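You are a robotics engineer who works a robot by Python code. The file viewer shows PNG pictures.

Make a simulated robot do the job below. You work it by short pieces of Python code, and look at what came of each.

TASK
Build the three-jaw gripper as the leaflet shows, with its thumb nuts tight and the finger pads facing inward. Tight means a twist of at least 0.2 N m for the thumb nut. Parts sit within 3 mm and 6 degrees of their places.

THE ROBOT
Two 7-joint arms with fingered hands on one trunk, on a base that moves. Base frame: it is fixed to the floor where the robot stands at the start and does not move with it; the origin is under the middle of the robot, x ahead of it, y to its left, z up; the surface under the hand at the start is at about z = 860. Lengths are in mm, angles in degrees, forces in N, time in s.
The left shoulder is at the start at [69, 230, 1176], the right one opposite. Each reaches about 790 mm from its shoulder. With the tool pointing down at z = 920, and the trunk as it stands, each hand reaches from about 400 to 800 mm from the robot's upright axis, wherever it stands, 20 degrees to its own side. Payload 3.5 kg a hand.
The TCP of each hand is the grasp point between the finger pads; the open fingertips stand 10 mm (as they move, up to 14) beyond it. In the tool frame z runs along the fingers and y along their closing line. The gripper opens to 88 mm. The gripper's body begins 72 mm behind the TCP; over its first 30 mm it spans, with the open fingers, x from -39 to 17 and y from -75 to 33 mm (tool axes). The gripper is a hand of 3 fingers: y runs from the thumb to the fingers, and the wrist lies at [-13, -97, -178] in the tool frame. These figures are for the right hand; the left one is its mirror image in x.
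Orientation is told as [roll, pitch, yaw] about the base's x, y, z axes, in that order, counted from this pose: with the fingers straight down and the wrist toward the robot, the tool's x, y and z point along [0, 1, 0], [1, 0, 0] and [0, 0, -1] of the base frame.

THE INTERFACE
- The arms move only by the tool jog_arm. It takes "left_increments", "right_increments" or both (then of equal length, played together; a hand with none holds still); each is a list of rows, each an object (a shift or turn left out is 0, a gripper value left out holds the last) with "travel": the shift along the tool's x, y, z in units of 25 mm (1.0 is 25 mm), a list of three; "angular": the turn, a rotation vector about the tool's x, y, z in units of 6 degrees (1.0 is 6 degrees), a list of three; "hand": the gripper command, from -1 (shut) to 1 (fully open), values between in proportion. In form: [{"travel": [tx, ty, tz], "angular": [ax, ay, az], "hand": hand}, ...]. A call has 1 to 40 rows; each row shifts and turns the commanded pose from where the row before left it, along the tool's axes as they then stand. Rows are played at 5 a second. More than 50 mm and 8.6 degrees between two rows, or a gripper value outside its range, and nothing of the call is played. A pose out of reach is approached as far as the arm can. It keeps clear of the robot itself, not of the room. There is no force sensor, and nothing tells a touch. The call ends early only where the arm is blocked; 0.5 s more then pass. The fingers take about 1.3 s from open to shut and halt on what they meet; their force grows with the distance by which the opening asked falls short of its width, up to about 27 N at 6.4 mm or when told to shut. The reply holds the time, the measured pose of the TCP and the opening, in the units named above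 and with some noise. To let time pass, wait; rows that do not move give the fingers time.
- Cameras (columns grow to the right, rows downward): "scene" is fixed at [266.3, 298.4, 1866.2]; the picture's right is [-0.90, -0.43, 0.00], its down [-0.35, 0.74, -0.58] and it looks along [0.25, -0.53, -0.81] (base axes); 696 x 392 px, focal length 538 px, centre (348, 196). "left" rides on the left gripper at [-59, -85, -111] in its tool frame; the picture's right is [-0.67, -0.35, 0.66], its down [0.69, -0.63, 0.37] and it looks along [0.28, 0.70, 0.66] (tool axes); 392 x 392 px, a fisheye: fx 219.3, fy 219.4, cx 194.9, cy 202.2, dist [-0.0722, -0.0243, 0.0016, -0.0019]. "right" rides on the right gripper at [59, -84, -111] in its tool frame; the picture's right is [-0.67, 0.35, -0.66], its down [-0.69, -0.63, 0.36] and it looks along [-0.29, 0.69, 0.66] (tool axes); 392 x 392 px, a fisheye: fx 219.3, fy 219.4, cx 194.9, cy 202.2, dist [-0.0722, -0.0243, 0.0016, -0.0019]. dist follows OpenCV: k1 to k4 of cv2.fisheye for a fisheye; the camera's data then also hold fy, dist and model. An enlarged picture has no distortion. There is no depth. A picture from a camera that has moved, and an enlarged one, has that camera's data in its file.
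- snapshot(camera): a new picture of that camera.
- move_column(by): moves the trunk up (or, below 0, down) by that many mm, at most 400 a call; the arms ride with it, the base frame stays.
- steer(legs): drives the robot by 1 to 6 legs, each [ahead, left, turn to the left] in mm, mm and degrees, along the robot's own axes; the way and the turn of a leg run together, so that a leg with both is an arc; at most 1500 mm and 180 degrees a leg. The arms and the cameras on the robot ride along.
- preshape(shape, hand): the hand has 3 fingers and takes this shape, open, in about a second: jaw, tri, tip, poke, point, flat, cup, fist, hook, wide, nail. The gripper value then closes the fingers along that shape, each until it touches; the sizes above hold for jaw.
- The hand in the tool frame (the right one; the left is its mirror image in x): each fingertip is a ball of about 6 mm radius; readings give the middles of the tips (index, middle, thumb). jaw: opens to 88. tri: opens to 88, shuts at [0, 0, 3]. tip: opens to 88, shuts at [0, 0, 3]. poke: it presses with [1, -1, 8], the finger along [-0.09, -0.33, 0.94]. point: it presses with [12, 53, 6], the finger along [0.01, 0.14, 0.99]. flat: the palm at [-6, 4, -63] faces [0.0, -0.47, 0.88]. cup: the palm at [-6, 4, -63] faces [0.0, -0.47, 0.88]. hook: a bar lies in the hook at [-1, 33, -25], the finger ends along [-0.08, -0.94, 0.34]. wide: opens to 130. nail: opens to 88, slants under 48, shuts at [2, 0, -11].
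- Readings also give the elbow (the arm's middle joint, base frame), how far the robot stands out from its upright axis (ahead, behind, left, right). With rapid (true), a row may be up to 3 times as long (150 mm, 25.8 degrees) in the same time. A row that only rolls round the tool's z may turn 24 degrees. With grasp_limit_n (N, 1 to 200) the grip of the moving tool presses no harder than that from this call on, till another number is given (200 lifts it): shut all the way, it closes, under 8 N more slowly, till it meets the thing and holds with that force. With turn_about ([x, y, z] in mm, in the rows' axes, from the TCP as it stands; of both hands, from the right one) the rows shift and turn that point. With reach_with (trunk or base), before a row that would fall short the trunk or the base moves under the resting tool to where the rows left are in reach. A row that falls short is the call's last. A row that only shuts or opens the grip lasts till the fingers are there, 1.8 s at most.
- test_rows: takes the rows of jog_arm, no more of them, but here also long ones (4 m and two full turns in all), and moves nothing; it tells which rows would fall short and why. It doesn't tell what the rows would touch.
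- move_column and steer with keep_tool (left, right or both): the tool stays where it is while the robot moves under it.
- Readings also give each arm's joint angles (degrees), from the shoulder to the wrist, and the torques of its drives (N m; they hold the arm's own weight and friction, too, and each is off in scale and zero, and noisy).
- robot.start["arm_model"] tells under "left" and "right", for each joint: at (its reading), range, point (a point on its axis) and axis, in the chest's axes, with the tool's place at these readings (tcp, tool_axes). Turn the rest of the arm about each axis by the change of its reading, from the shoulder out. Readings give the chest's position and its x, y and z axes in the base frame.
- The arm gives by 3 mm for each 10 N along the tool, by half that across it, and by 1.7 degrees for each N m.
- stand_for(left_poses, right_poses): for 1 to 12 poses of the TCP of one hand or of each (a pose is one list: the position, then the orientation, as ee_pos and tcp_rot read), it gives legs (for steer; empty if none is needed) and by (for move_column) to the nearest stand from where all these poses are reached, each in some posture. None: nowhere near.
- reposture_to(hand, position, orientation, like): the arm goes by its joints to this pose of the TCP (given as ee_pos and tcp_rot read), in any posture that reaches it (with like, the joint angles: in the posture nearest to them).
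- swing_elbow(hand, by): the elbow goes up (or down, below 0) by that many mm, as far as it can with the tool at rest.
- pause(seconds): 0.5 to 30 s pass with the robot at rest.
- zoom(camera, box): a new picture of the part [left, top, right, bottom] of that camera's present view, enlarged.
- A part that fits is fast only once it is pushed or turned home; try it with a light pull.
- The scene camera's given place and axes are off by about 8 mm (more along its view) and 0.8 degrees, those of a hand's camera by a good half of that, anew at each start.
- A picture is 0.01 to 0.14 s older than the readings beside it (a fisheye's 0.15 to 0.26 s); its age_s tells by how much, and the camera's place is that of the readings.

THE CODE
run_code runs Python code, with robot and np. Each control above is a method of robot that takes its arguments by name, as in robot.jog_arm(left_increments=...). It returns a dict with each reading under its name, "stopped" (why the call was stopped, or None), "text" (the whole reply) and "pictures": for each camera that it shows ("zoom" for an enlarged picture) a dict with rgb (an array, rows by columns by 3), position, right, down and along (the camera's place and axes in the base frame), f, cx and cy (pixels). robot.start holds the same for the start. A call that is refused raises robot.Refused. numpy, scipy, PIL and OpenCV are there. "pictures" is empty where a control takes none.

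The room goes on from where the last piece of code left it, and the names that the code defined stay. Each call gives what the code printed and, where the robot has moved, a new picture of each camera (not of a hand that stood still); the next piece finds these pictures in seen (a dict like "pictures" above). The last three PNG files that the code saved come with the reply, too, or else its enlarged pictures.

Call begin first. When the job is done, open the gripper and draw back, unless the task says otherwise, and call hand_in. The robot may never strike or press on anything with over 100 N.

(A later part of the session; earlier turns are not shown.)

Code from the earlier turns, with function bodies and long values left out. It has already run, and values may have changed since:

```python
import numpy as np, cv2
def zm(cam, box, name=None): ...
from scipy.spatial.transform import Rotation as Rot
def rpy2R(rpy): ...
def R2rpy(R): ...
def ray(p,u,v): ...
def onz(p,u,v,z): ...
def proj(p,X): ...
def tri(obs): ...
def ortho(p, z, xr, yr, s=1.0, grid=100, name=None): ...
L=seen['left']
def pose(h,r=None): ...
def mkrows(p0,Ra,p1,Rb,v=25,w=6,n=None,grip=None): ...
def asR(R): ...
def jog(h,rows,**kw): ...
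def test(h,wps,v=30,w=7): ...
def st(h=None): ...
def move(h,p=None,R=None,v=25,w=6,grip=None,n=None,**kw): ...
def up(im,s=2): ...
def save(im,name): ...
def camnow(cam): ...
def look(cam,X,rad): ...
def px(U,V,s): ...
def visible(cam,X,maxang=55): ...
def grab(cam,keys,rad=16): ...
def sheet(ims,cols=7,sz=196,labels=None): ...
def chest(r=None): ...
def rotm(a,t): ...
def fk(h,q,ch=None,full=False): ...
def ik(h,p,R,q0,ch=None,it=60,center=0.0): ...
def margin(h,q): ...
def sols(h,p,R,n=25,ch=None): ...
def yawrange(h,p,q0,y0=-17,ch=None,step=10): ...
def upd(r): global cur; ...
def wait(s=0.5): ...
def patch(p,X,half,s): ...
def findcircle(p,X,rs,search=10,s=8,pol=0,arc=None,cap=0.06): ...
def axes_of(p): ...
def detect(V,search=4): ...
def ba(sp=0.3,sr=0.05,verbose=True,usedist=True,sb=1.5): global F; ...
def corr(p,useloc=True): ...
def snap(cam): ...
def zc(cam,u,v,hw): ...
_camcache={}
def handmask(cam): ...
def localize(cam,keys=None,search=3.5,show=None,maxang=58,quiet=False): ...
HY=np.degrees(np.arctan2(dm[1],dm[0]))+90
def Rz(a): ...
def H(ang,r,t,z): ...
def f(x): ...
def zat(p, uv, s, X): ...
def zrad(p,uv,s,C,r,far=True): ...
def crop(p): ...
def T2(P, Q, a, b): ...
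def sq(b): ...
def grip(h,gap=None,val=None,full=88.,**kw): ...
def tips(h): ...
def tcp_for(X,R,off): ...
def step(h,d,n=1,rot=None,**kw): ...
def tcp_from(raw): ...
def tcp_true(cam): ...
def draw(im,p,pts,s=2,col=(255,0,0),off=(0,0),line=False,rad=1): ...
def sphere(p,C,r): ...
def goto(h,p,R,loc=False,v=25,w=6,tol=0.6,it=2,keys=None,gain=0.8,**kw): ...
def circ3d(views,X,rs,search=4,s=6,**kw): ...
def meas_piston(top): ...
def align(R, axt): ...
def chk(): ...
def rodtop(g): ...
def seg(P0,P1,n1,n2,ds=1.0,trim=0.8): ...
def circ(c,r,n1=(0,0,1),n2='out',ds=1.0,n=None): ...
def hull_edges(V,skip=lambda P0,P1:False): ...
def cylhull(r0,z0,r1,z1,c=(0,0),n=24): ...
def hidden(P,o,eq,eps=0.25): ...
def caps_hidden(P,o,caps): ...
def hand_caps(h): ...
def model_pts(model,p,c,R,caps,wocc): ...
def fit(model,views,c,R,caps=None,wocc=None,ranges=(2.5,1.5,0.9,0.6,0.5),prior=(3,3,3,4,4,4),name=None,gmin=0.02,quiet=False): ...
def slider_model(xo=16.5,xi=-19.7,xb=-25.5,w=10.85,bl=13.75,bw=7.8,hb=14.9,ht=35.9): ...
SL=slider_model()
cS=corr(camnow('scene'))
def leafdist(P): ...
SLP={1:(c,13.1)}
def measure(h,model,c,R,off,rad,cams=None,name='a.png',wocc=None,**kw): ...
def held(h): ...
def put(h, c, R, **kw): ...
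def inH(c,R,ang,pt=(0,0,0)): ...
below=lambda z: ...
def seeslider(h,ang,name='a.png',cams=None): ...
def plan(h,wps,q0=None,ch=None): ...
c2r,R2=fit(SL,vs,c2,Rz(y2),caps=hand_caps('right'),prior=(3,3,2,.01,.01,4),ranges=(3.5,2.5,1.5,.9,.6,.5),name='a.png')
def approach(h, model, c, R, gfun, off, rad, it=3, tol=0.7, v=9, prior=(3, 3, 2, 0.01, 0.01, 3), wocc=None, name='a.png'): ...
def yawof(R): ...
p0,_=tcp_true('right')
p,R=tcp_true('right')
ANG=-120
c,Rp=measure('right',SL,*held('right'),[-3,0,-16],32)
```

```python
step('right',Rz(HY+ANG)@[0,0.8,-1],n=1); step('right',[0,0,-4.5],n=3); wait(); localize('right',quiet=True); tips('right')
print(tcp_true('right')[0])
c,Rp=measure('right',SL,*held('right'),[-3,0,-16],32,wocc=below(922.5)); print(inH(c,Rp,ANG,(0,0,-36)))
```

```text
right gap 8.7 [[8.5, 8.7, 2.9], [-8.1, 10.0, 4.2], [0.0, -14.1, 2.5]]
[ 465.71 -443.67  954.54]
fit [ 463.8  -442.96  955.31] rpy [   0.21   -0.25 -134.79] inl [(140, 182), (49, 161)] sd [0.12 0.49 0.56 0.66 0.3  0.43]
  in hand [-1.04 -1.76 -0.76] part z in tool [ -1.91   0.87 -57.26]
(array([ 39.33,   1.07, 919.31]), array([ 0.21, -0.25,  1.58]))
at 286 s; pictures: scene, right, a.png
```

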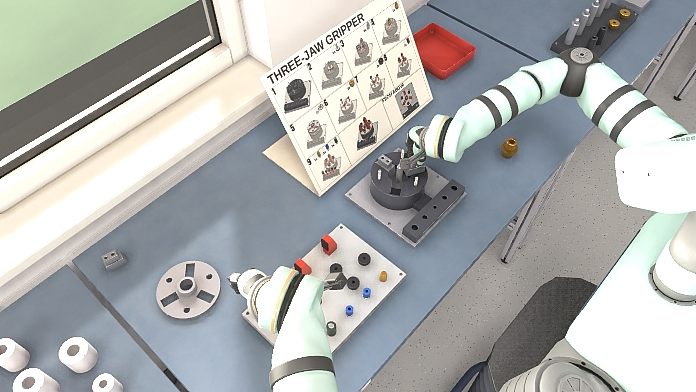

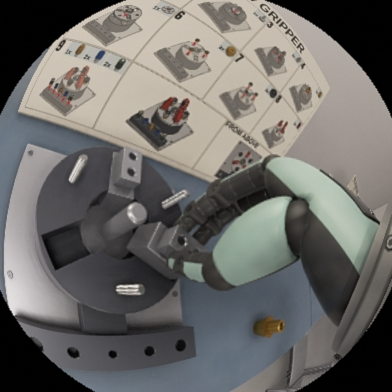

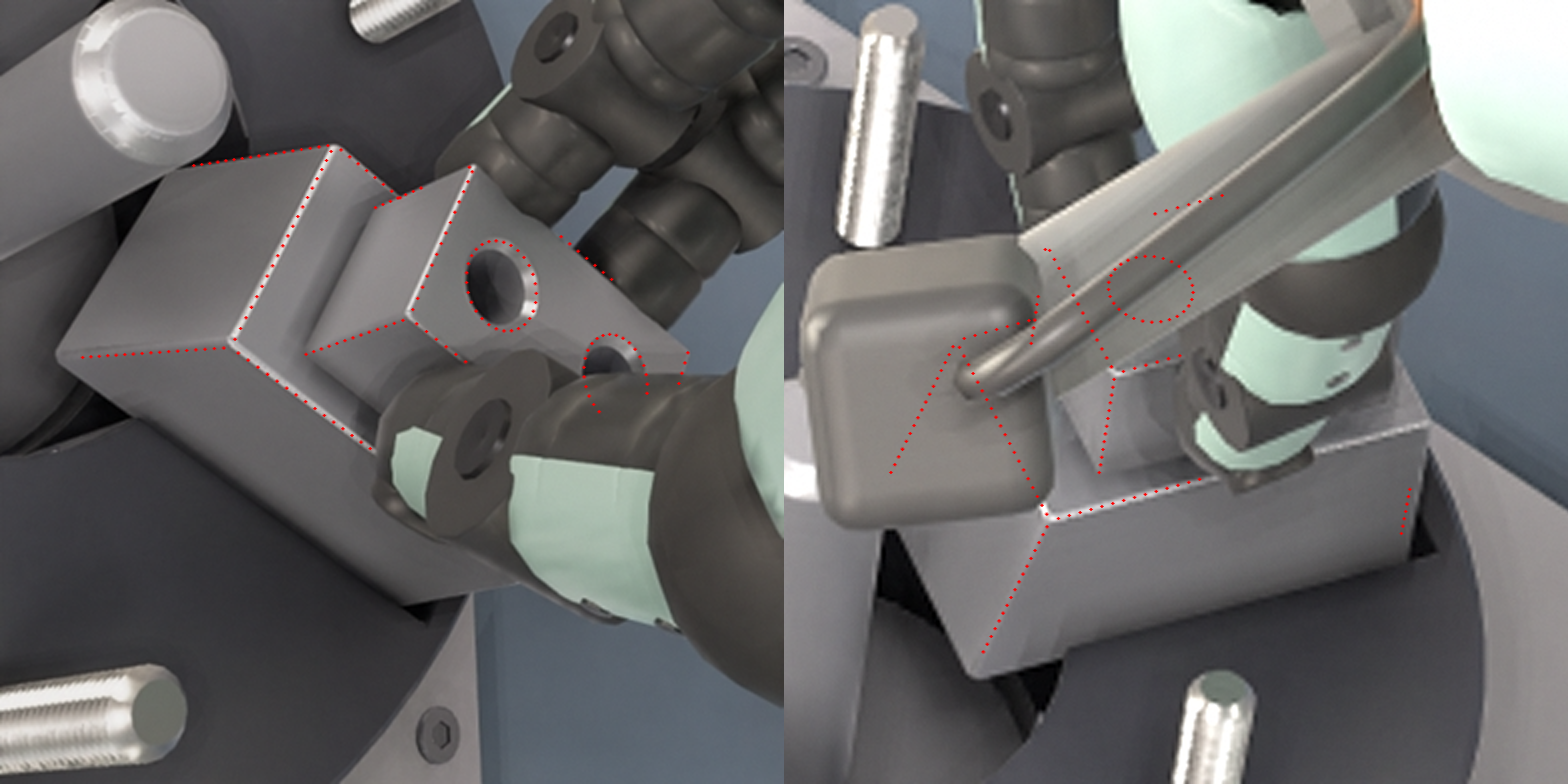

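```python
step('right',Rz(HY+ANG)@[1.5,-0.3,-10],n=5); wait(); localize('right',quiet=True)
c,Rp=measure('right',SL,*held('right'),[-3,0,-10],30,cams=['right'],wocc=below(921),name=None,prior=(1,1,1,1,1,2)); print(inH(c,Rp,ANG))
v,_=inH(c,Rp,ANG)
step('right',Rz(HY+ANG)@[41.3-v[0],0,936.3-v[2]],n=4); wait(); localize('right',quiet=True); tips('right')
c,Rp=measure('right',SL,*held('right'),[-3,0,-10],30,wocc=below(920),prior=(1,1,1,1,1,2)); print(inH(c,Rp,ANG))
```

```text
fit [ 462.44 -443.04  946.79] rpy [   0.07    0.19 -135.63] inl [(141, 172)] sd [0.11 0.41 0.48 0.63 0.38 0.47]
  in hand [-0.69 -2.29 -1.34] part z in tool [ -2.31   1.05 -57.24]
(array([ 40.22,   0.05, 946.79]), array([0.07, 0.19, 0.73]))
right gap 8.7 [[7.3, 7.9, 3.0], [-7.2, 10.3, 2.9], [1.0, -14.0, 3.4]]
fit [ 462.05 -443.67  936.59] rpy [   0.74   -0.36 -135.55] inl [(107, 148), (36, 119)] sd [0.11 0.41 0.51 0.6  0.52 0.54]
  in hand [-0.55 -2.56 -1.12] part z in tool [ -1.81   0.33 -57.27]
(array([ 40.94,   0.24, 936.59]), array([ 0.74, -0.36,  0.81]))
at 290 s; pictures: scene, right, a.png
```

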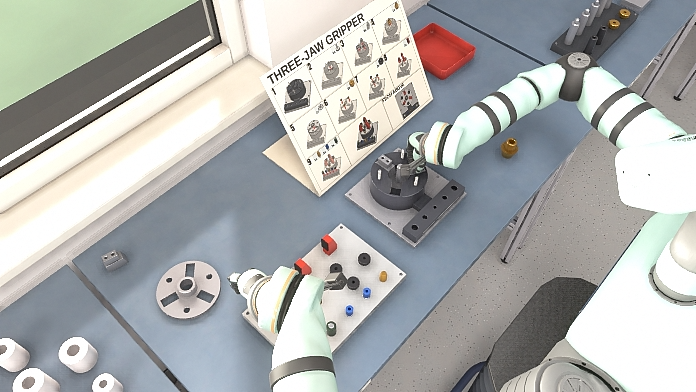

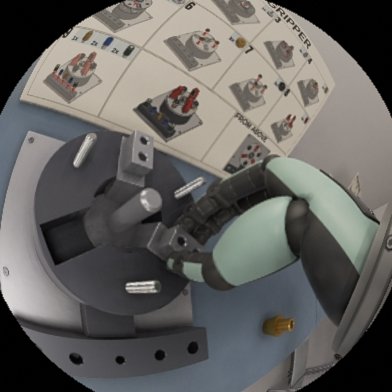

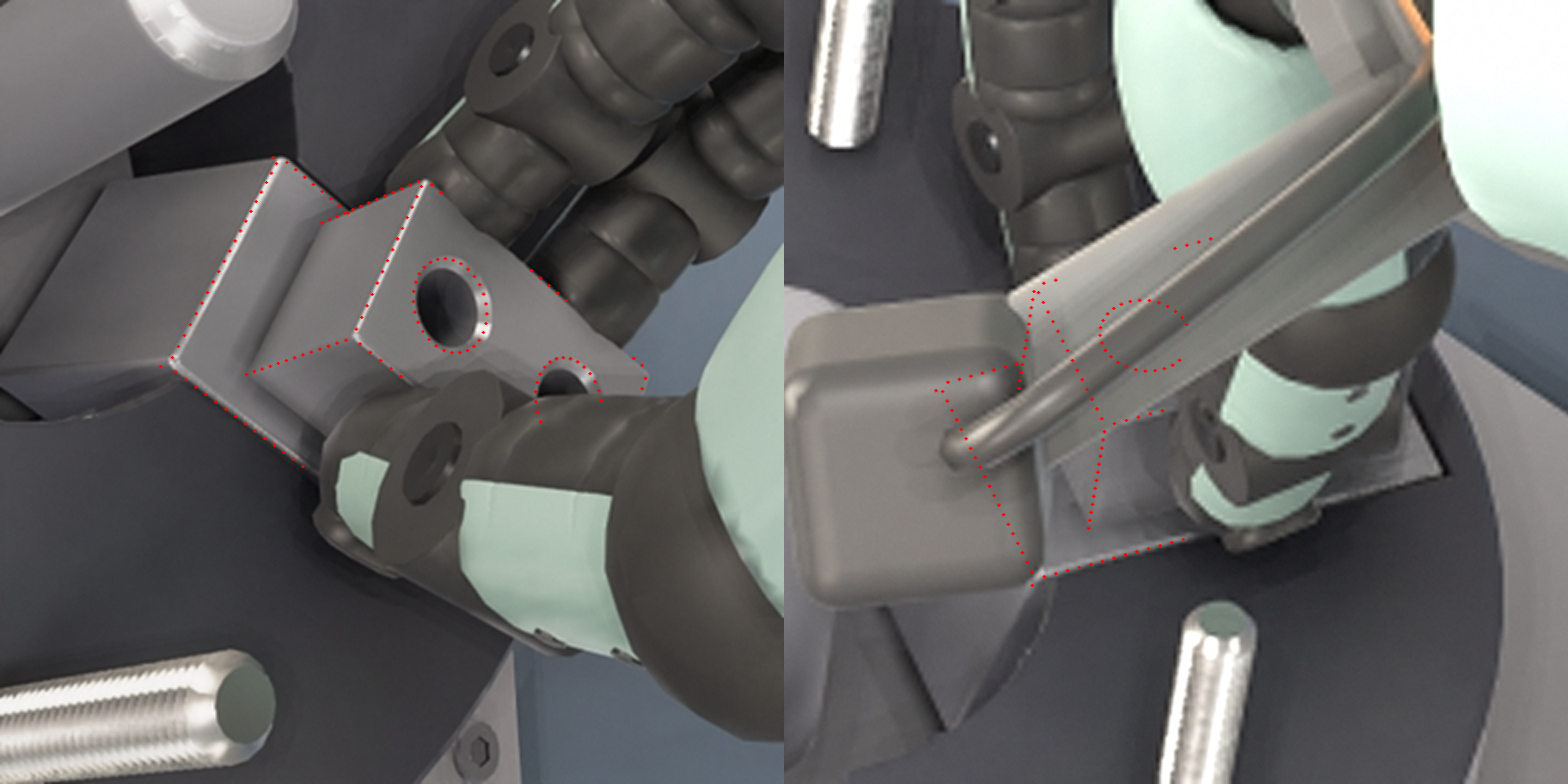

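```python
grip('right',25); step('right',[0,0,50],n=4)
goto('right',[430,-470,1010],-10,it=1,loc=True)
seeslider('right',-120)
goto('right',[330,-620,1060],-17,it=1)
c3,y3=SLP[3]
r=robot.stand_for(left_poses=[[c3[0],c3[1],893,0,0,y3-90],[c3[0],c3[1],1000,0,0,y3-90],[*H(120,41,0,933),0,0,HY+30],[*H(120,41,0,1000),0,0,HY+30]]); print(r['text'])
print(test('left',[([c3[0],c3[1],1000],y3-90),([c3[0],c3[1],893],y3-90)]))
```

```text
right gap 22.4 [[9.0, 18.3, 4.1], [-6.7, 18.2, 3.2], [-0.6, -19.5, 2.0]]
right at [ 431.22 -469.31 1011.9 ] [ -0.22  -0.08 -10.13] err [1.22 0.69 1.9 ] q [79.1, 63.7, -56.9, 118.9, 89.0, -97.3, 95.5]
fit [ 461.61 -443.8   936.74] rpy [   0.42   -0.77 -136.54] inl [(212, 257), (174, 247)] sd [0.07 0.09 0.14 0.33 0.29 0.26]
slider -120 (array([ 41.35,   0.03, 936.74]), array([ 0.42, -0.77, -0.17]))
right at [ 333.18 -621.11 1061.68] [  0.14   0.05 -16.91] err [ 3.18 -1.11  1.68] q [66.1, 100.7, -44.9, 125.4, 101.5, -77.5, 72.8]
legs: [[150.0, 150.0, 0.0], [0.0, 0.0, -15.0]]
by: -100.0
left hand would fall short: row 9, 10, 11, 12, 13, 14 (row 9: the arm is stretched; short by 4.0 mm and 0.0 degrees; no clear posture reaches the last pose from here; it does with the base 200.0 mm ahead and 0.0 to the left and the trunk moved by -150.0; with reach_with the robot looks for a place from which the rows are in reach)
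left fingertips at the last pose, as now bent (base frame): [[979.0, -15.0, 889.0], [987.0, -4.0, 888.0], [896.0, 38.0, 890.0]]
at 298 s; pictures: scene, right, a.png
```

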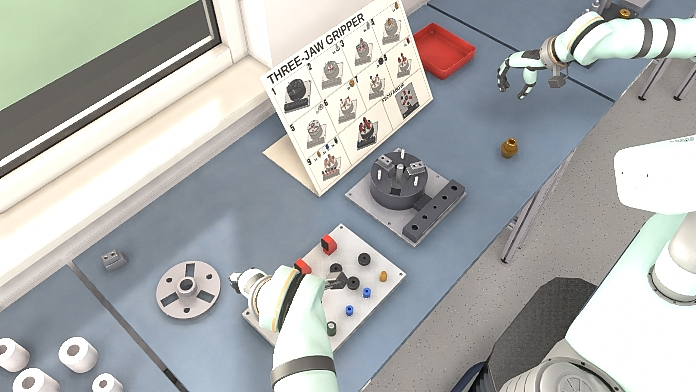

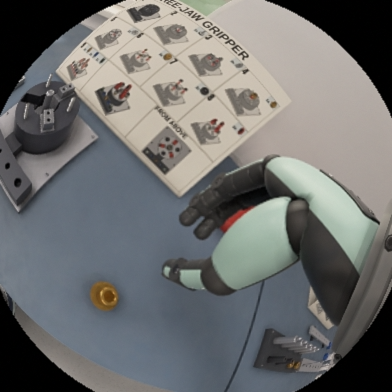

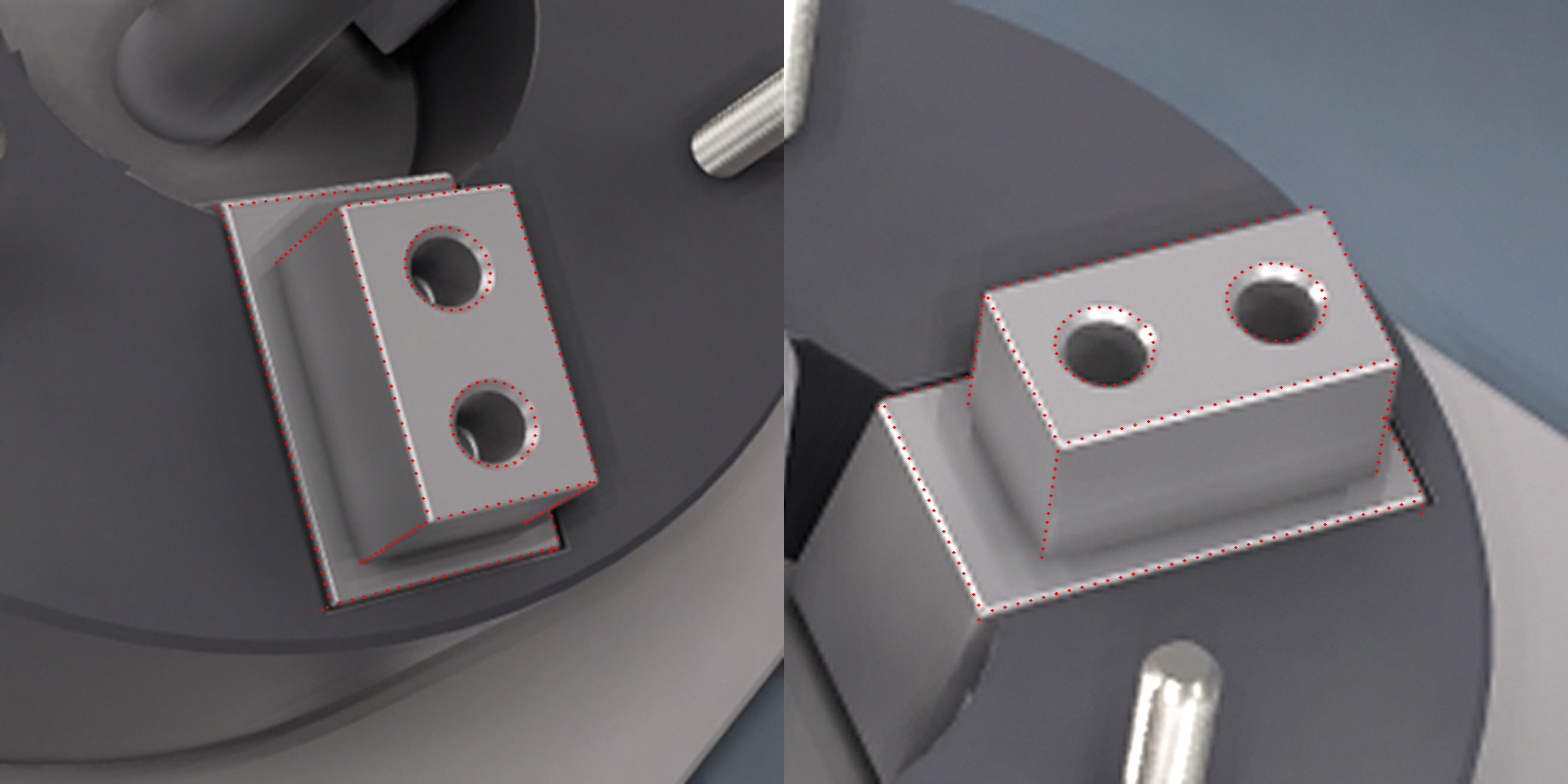

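```python
def uv2xy(u,v,z): return Rz(-16.6)@np.array([u,v,0])+[0,0,z]
def xy2uv(P): return Rz(16.6)@np.array(P,float)
ks=[k for k in _camcache if k[0]=='right' and 256<k[1]<261]; print(ks)
p=corr(_camcache[ks[-1]]); im=up(p['rgb'],3)
for u in [100,150,200,250,300]:
    pts=np.array([uv2xy(u,-170,z) for z in range(100,1201,100)]); draw(im,p,pts,3,(255,0,0) if u%100==0 else (0,160,255),line=True); draw(im,p,pts,3,(255,255,0),rad=2)
    q=(proj(p,pts[0])[0]*3).astype(int); cv2.putText(im,str(u),(int(q[0]),int(q[1])+14),0,0.5,(255,0,0),1)
save(im[:760,:900],'a.png')
print(xy2uv(onz(cS,520,215,860.5)),xy2uv(onz(cS,610,110,860.5)),xy2uv(onz(cS,362,391,860.5)),xy2uv([-18,-172,0]),xy2uv(c3))
save(up(look('scene',uv2xy(300,-150,500),450)['rgb']),'b.png')
save(up(look('left',c3,150)['rgb']),'c.png')
```

```text
[('right', 258.3), ('right', 258.8), ('right', 260.5)]
[ 346.4  -390.63  860.5 ] [ 351.96 -824.99  860.5 ] [349.29 129.62 860.5 ] [  31.89 -169.97    0.  ] [895.07 286.05 896.3 ]
at 298 s; pictures: a.png, b.png, c.png
```

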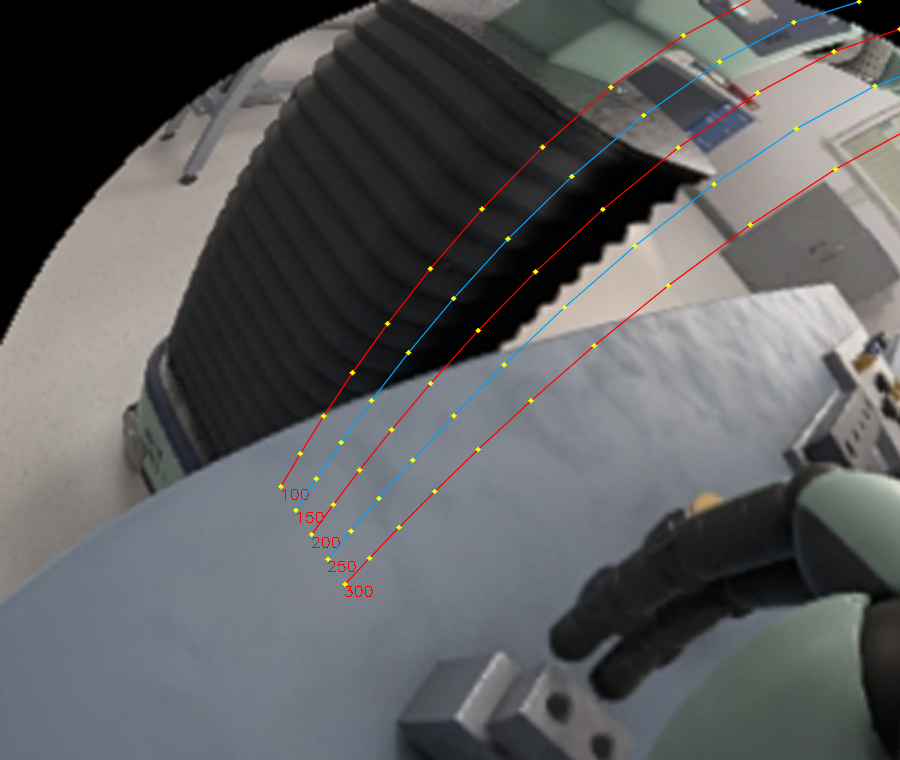

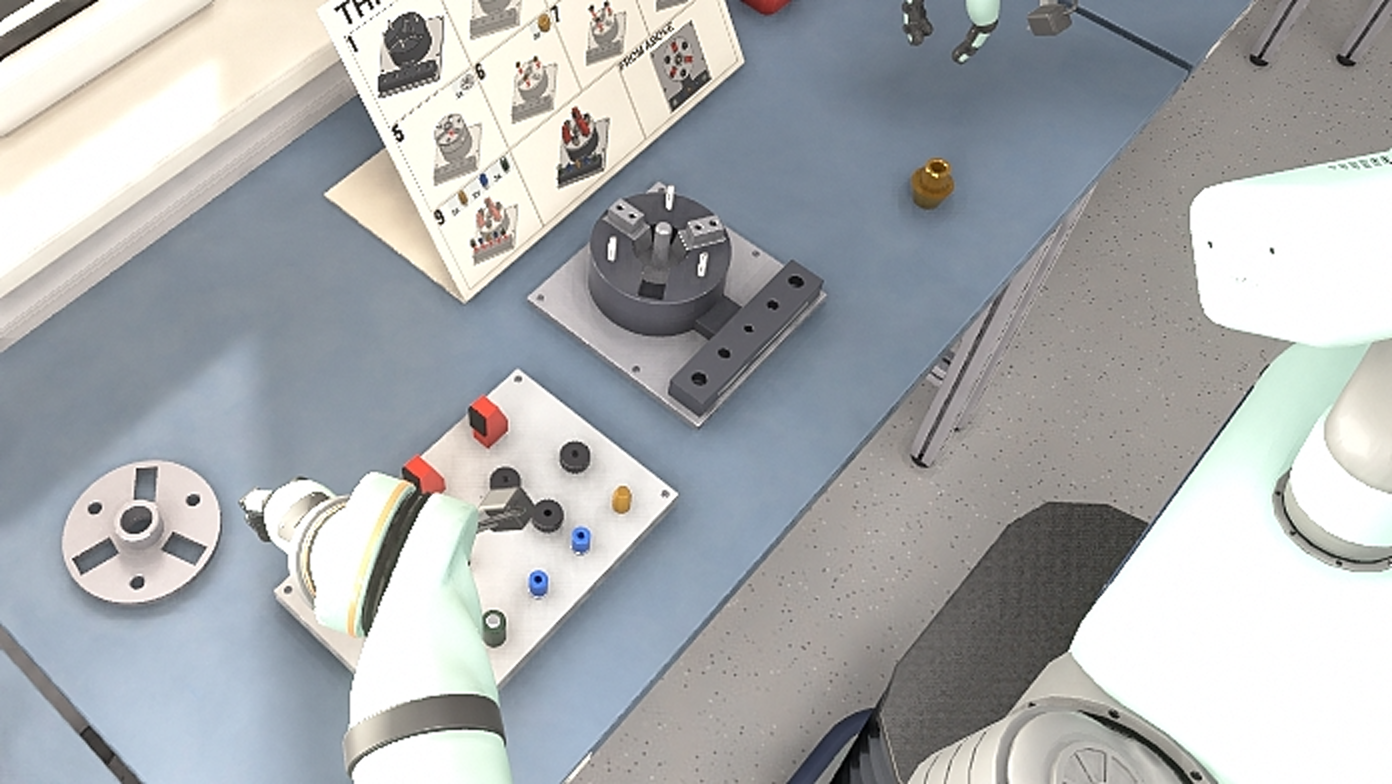

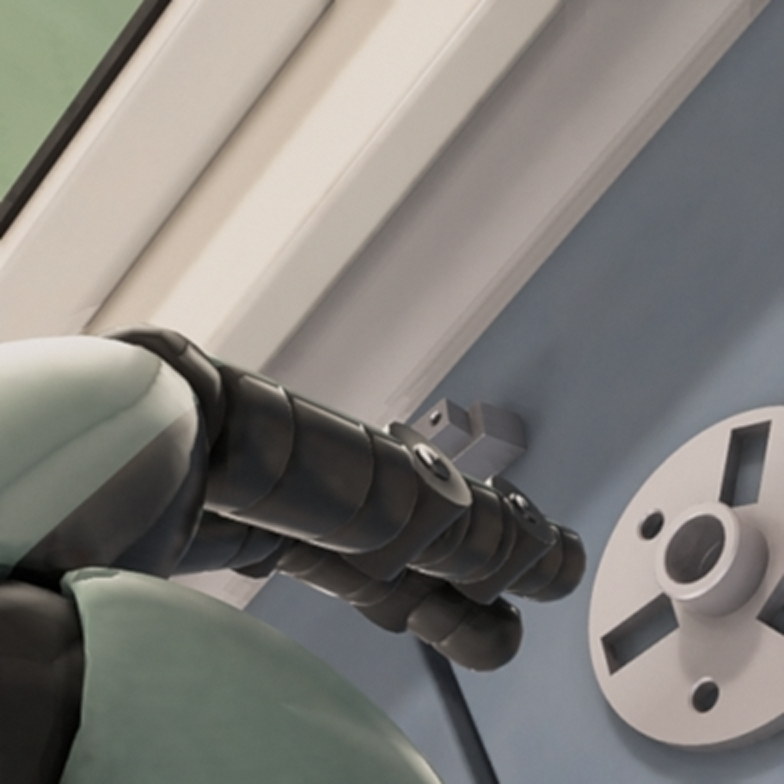

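```python
a=look('scene',uv2xy(950,200,930),90); b=look('left',uv2xy(950,120,930),110)
save(np.hstack([up(crop(a)),up(b['rgb'])]),'a.png')
```

```text
at 298 s; pictures: a.png
```

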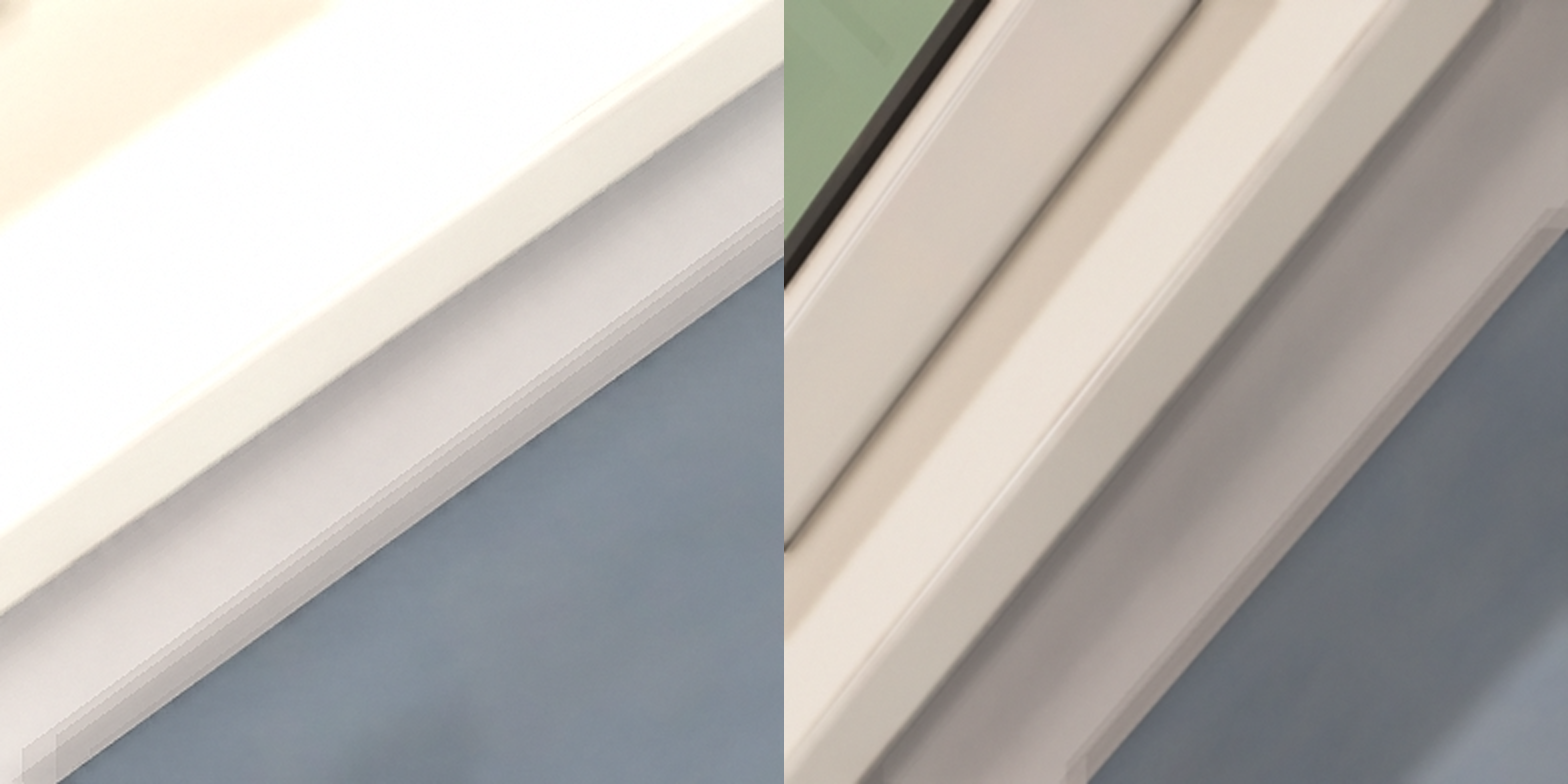

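```python
def uz(pa,A,pb,B):
    M=[];y=[]
    for p,uv in [(pa,px(A[0]+304,A[1],2)),(pb,px(B[0]-784,B[1],2))]:
        o,d=ray(p,*uv); o=xy2uv(o); d=xy2uv(d); M.append([d[2],-d[0]]); y.append(d[2]*o[0]-d[0]*o[2])
    return np.linalg.solve(M,y)
print('sill lower',uz(a,(392,338),b,(1190,385)),'upper',uz(a,(392,258),b,(1105,385)),'bench back',uz(a,(392,542),b,(1320,520)))
cp,cR=chest()
for du,dv,dz,turn in [(60,250,0,0),(70,250,-60,0),(70,250,-100,-15),(70,300,-100,-20),(70,300,0,-20),(70,300,-150,-20)]:
    base=np.array([-18,-172,0])+uv2xy(du,dv,0); ch=(base+Rz(turn)@(cp-[-18,-172,0])+[0,0,dz],Rz(turn)@cR)
    print(du,dv,dz,turn); plan('left',[([c3[0],c3[1],893],[0,0,y3-90])],ch=ch)
```

```text
sill lower [955.44 938.99] upper [954.65 962.28] bench back [974.11 855.63]
60 250 0 0
[939.  18. 893.] [  0.   0. -30.] [ 84.  28. -78.  24. 110. -52.  11.] err 112.4 margin 22 elbow [ 548.  204. 1097.]
70 250 -60 0
[939.  18. 893.] [  0.   0. -30.] [ 90.  30. -75.  23. 109. -59.  13.] err 70.0 margin 21 elbow [ 562.  196. 1073.]
70 250 -100 -15
[939.  18. 893.] [  0.   0. -30.] [ 81.  57. -58.  45.  97. -68.  26.] err 0.0 margin 43 elbow [ 614.  222. 1052.]
70 300 -100 -20
[939.  18. 893.] [  0.   0. -30.] [ 80.  64. -62.  56.  96. -67.  37.] err 0.0 margin 54 elbow [ 641.  261. 1059.]
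70 300 0 -20
[939.  18. 893.] [  0.   0. -30.] [ 72.  59. -65.  52.  90. -54.  34.] err 0.0 margin 50 elbow [ 639.  254. 1114.]
70 300 -150 -20
[939.  18. 893.] [  0.   0. -30.] [ 85.  64. -60.  54.  99. -74.  37.] err 0.0 margin 52 elbow [ 641.  256. 1029.]
at 298 s; pictures: none, as the robot has not moved
```

```python
print('leg',xy2uv(onz(cS,505,261,0)),'seamL',xy2uv(onz(cS,130,330,860.5)),'seamR',xy2uv(onz(cS,600,95,860.5)))
L0=corr({**robot.start['pictures']['left'],'cam':'left','t':0})
im=up(L0['rgb'],3); save(im[600:,300:],'a.png')
p=corr(_camcache[('left',6.7)]) if ('left',6.7) in _camcache else corr({**L,'cam':'left','t':0})
print([k for k in _camcache if k[0]=='left'])
im=up(p['rgb'],3); save(im[500:,500:],'b.png')
```

```text
leg [ 414.35 -810.48    0.  ] seamL [752.23 346.96 860.5 ] seamR [ 396.84 -857.59  860.5 ]
[('left', 77.0), ('left', 85.0), ('left', 266.3), ('left', 268.6), ('left', 297.5)]
at 298 s; pictures: a.png, b.png
```

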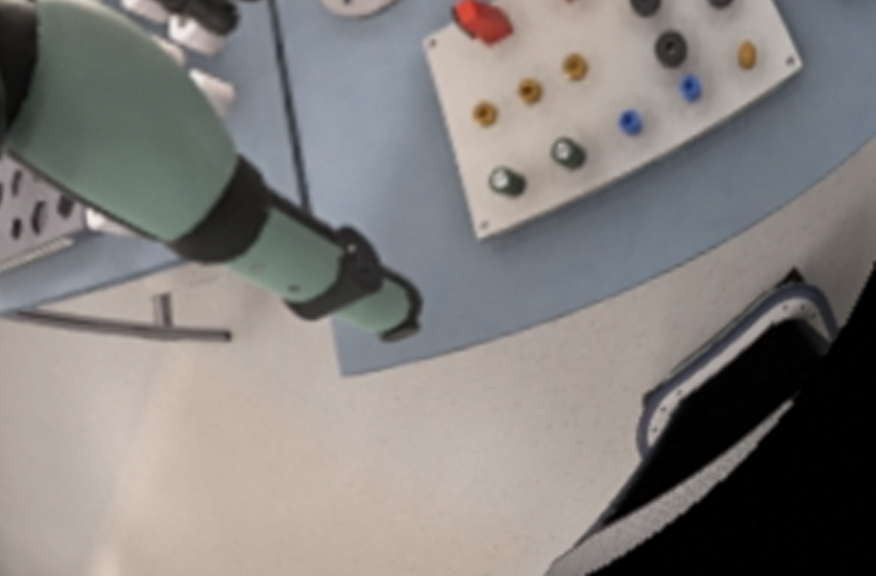

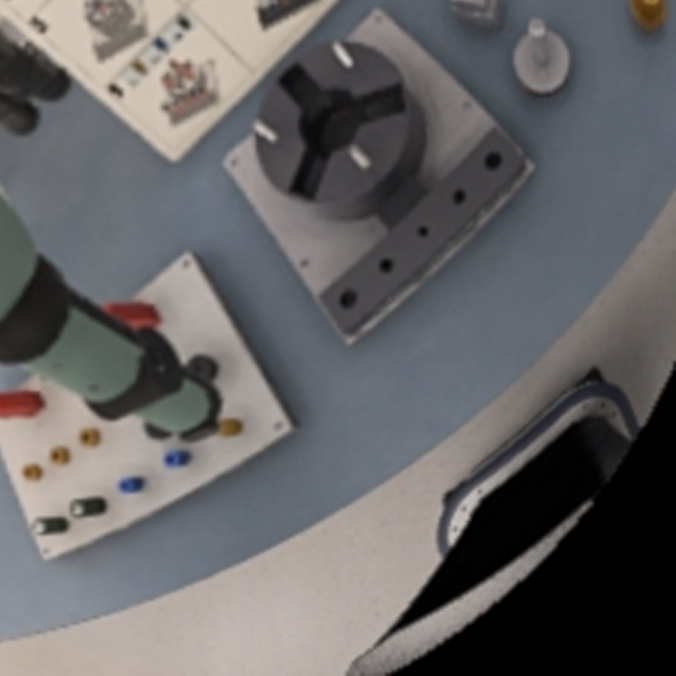

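```python
for uv in [(315,331.7),(365,290)]: print([onz(L0,*uv,z).round(0) for z in (0,100,200)])
upd(robot.preshape(shape='tri',hand='left'))
r=upd(robot.steer(legs=[[0,265,0],[0,0,-15],[38,10,0]])); print(r['robot x, y, heading'],xy2uv([*r['robot x, y, heading'][:2],0])); st()
print(test('left',[([c3[0]-40,c3[1],1000],y3-90),([c3[0],c3[1],893],y3-90)]))
plan('left',[([c3[0],c3[1],893],[0,0,y3-90])])
```

```text
[array([205., 196.,   0.]), array([214., 174., 100.]), array([222., 152., 200.])]
[array([ 199., -193.,    0.]), array([ 207., -185.,  100.]), array([ 216., -178.,  200.])]
[99.2, 70.3, -32.3] [74.98 95.71  0.  ]
left [692.9, 120.6, 1079.2] [0.0, 0.2, -32.4] gap 86.2 q [113.1, 105.9, -95.9, 120.5, 103.9, -68.9, 61.3] elb [479.9, 438.3, 1259.4] chest [116.5, 60.1, 1146.2]
right [320.5, -452.3, 1060.3] [0.2, 0.1, -32.1] gap 22.4 q [66.1, 100.9, -44.8, 125.6, 101.5, -77.4, 72.8] elb [-58.1, -446.3, 1226.3] chest [116.5, 60.1, 1146.2]
left hand would fall short: row 13 (row 13: the arm is stretched; short by 12.0 mm and 0.0 degrees; the last pose is in reach with the trunk moved by -150.0 mm; with reach_with the robot looks for a place from which the rows are in reach)
left fingertips at the last pose, as now bent (base frame): [[979.0, -10.0, 893.0], [986.0, 1.0, 892.0], [896.0, 45.0, 893.0]]
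[939.  18. 893.] [  0.   0. -30.] [ 80.  39. -57.  15.  98. -55.   5.] err 9.0 margin 13 elbow [ 584.  161. 1108.]
at 302 s; pictures: scene, right, left
```

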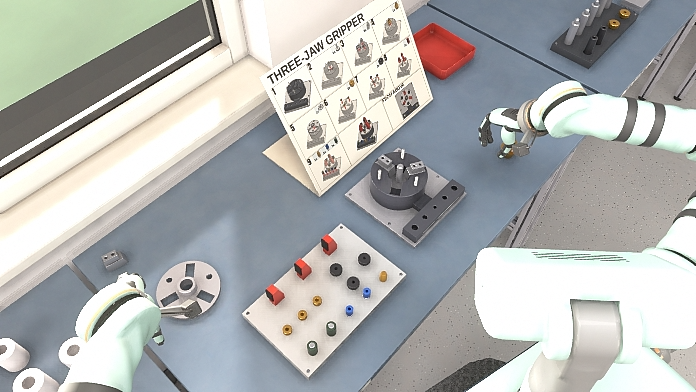

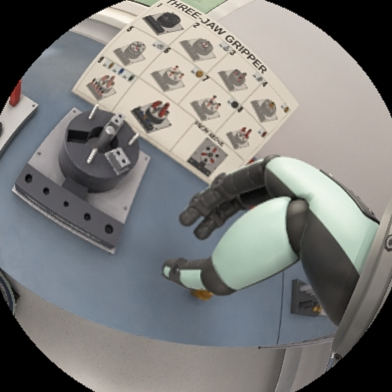

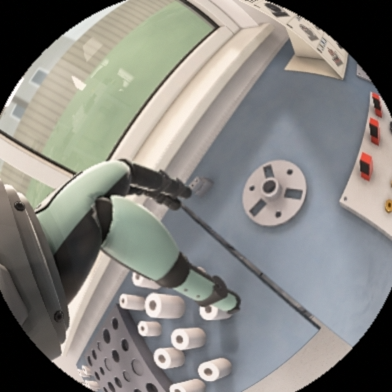

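```python
step('right',[0,0,130],n=6); 
goto('left',[760,20,1150],-30,it=1)
r=upd(robot.move_column(by=-60)); st(); print(r['chest axes'],r['trunk travel left (down, up)'])
print(test('left',[([c3[0]-40,c3[1],1000],y3-90),([c3[0],c3[1],893],y3-90)]))
plan('left',[([c3[0],c3[1],893],[0,0,y3-90])])
```

```text
left at [ 762.03   20.01 1149.26] [  0.09   0.03 -29.98] err [ 2.03  0.01 -0.74] q [116.5, 80.8, -91.5, 91.6, 112.6, -78.3, 62.3]
left [759.3, 22.2, 1088.8] [0.1, 0.0, -29.9] gap 86.2 q [102.6, 84.0, -63.6, 97.7, 111.3, -93.7, 70.1] elb [573.1, 331.7, 1183.9] chest [133.8, 49.0, 1083.4]
right [317.9, -450.5, 1131.8] [0.2, 0.0, -32.2] gap 22.4 q [85.9, 100.6, -34.2, 116.2, 128.7, -105.9, 76.8] elb [-24.2, -456.5, 1183.1] chest [133.8, 49.0, 1083.4]
[[0.8243, -0.5205, -0.2226], [0.5339, 0.8455, 0.0001], [0.1882, -0.1189, 0.9749]] [-163.0, 291.0]
every row is in reach
left fingertips at the last pose, as now bent (base frame): [[980.0, -15.0, 889.0], [988.0, -4.0, 888.0], [897.0, 40.0, 891.0]]
[939.  18. 893.] [  0.   0. -30.] [ 80.  53. -44.  42.  87. -69.  25.] err 0.0 margin 40 elbow [ 611.  217. 1052.]
at 308 s; pictures: scene, right, left
```

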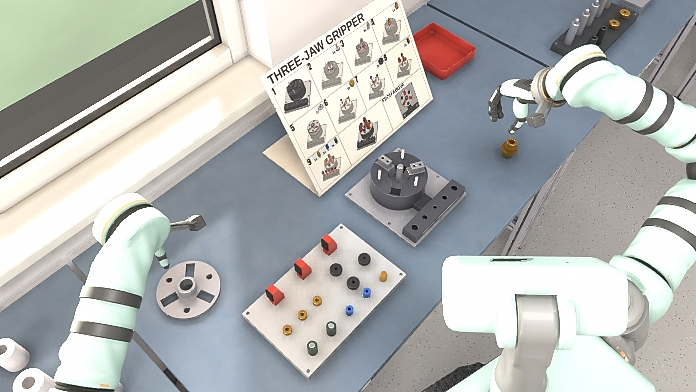

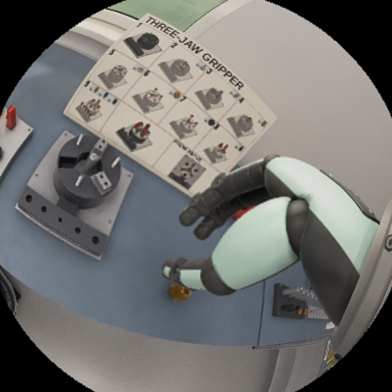

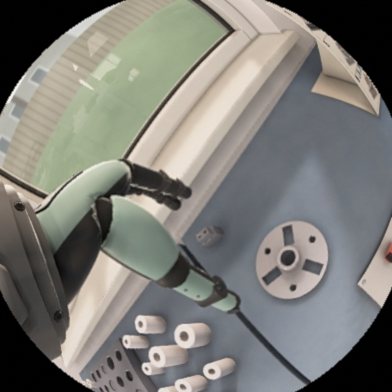

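```python
grip('left',30); wait(); tips('left')
goto('left',[c3[0]-25,c3[1]+10,990],y3-90,it=1); goto('left',[c3[0]-6,c3[1]+2,930],y3-90,it=1,v=12); wait()
c3r,R3=fit(SL,[look('left',c3-[0,0,12],32)],c3,Rz(y3),caps=hand_caps('left'),prior=(3,3,2,.01,.01,4),ranges=(4,2.5,1.5,.9,.6,.5),name='a.png')
def showtips(h,TIP,name='b.png',rad=30):
    p,R=tcp_true(h); ims=[]
    for q in [look('scene',p,rad*1.2),look(h,p,rad)]:
        im=up(q['rgb'],2)
        for t_,r_ in zip(TIP,[6,6,6.7]): draw(im,q,sphere(q,p+R@np.array(t_),r_))
        ims.append(im)
    save(np.hstack([ims[0][:,304:1088],ims[1]]),name)
showtips('left',[[-6.8,21,3.2],[6.8,21,3.4],[0,-21.7,2.6]])
```

```text
left gap 30.9 [[-7.1, 20.2, 2.9], [7.1, 20.1, 3.2], [-0.4, -21.3, 2.9]]
left gap 31.5 [[-6.9, 20.9, 2.7], [7.1, 20.1, 3.2], [-0.4, -21.3, 2.9]]
left at [912.25  30.72 990.31] [  0.01   0.15 -29.96] err [-2.24  2.3   0.31] q [91.1, 66.9, -61.2, 57.0, 102.1, -75.5, 35.4]
left at [934.79  18.36 928.71] [ -0.35   0.1  -29.97] err [ 1.3  -2.06 -1.29] q [86.9, 59.4, -60.4, 46.4, 98.6, -67.4, 27.6]
fit [938.59  20.1  897.02] rpy [-0.   -0.   60.31] inl [(265, 304)] sd [0.25 0.06 0.4  0.01 0.01 0.22]
at 314 s; pictures: scene, left, a.png, b.png
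```

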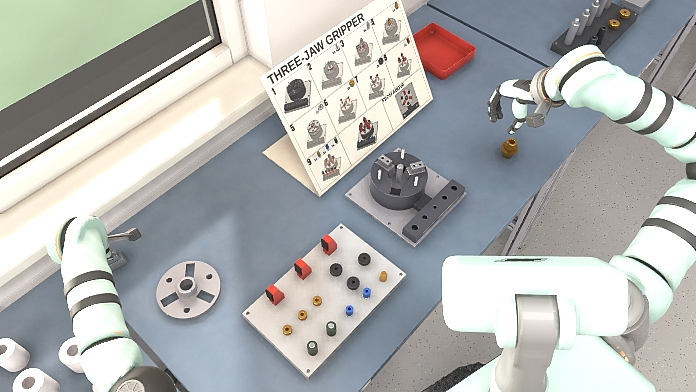

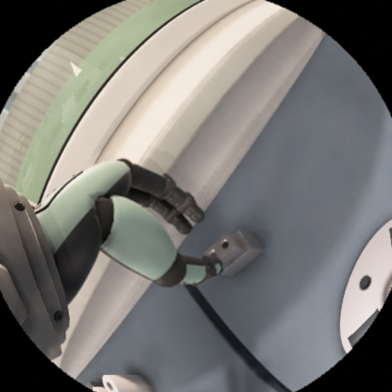

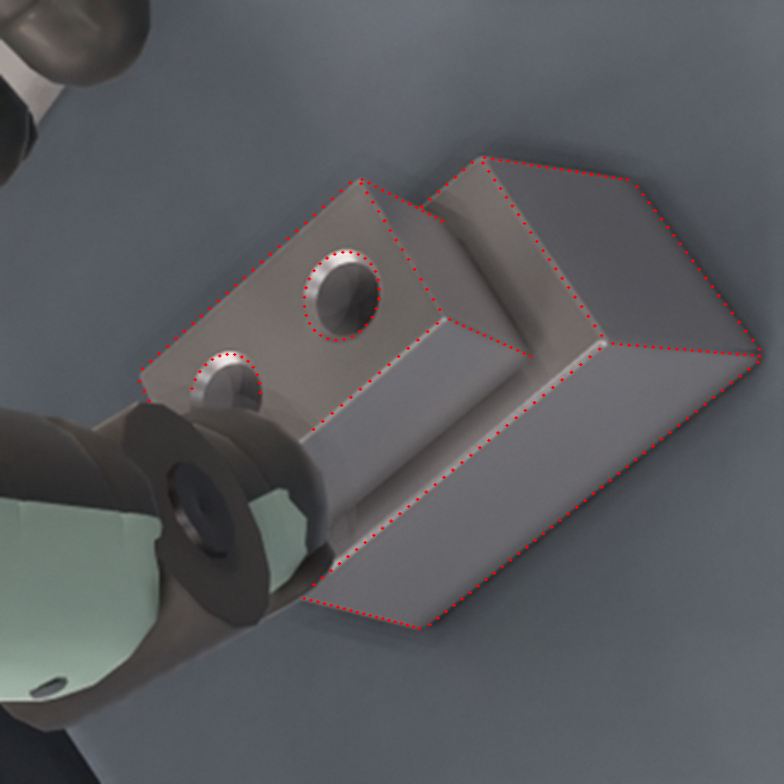

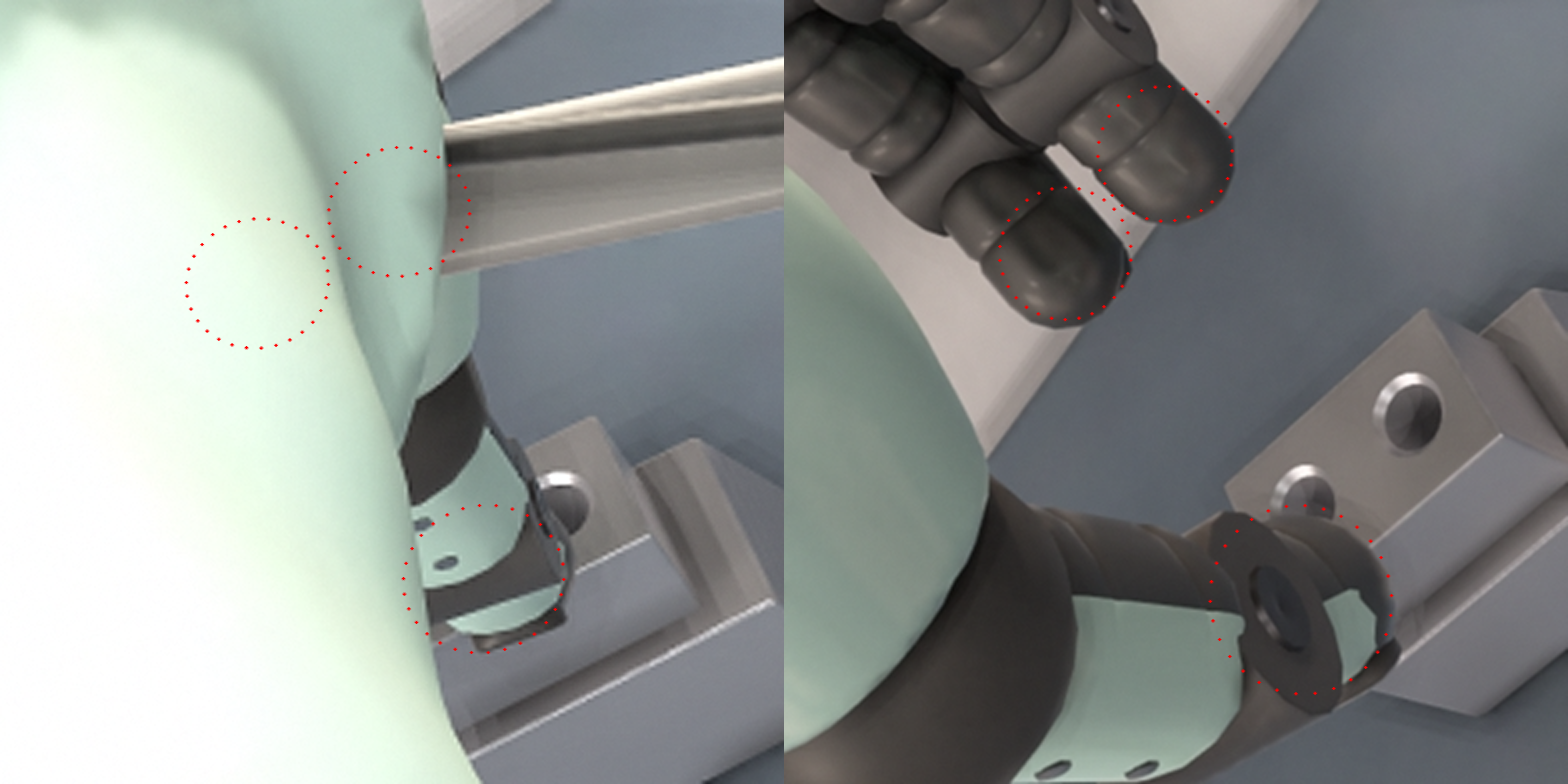

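```python
c,Rp=approach('left',SL,c3r,R3,lambda c,R:(c+R@[-0.8,0,-3.6],asR(yawof(R)-90)),[-3,0,-14],32,v=7)
p0,_=tcp_true('left')
grip('left',val=-1,grasp_limit_n=15); wait(); tips('left')
step('left',[0,0,8],n=2); step('left',[-20,6,6],n=3); wait(); tips('left')
p,R=tcp_true('left'); c,Rp=measure('left',SL,c+(p-p0),Rp,[-3,0,-16],32,cams=['left'],name='b.png')
```

```text
approach err [  3.31   1.11 -35.09]
  approach err [-0.85 -1.11 -2.13]
  approach err [-0.28 -0.32 -0.47]
  part [939.32  20.28 897.34] [-0.   -0.   60.12] [(260, 296)]
left gap 12.2 [[-7.5, 10.6, 3.3], [8.2, 11.0, 2.8], [0.3, -12.4, 1.7]]
left gap 12.2 [[-7.5, 10.6, 3.3], [8.2, 11.0, 2.8], [0.3, -12.4, 1.7]]
left gap 11.8 [[-7.5, 10.6, 3.3], [5.9, 11.6, 3.2], [0.5, -12.3, 1.7]]
fit [916.28  26.92 911.51] rpy [ 1.26 -1.58 59.95] inl [(241, 264)] sd [0.45 0.08 0.5  0.2  0.38 0.26]
  in hand [ 0.   -1.44 -4.06] part z in tool [ -1.47   1.25 -57.27]
at 322 s; pictures: scene, left, a.png, b.png
```

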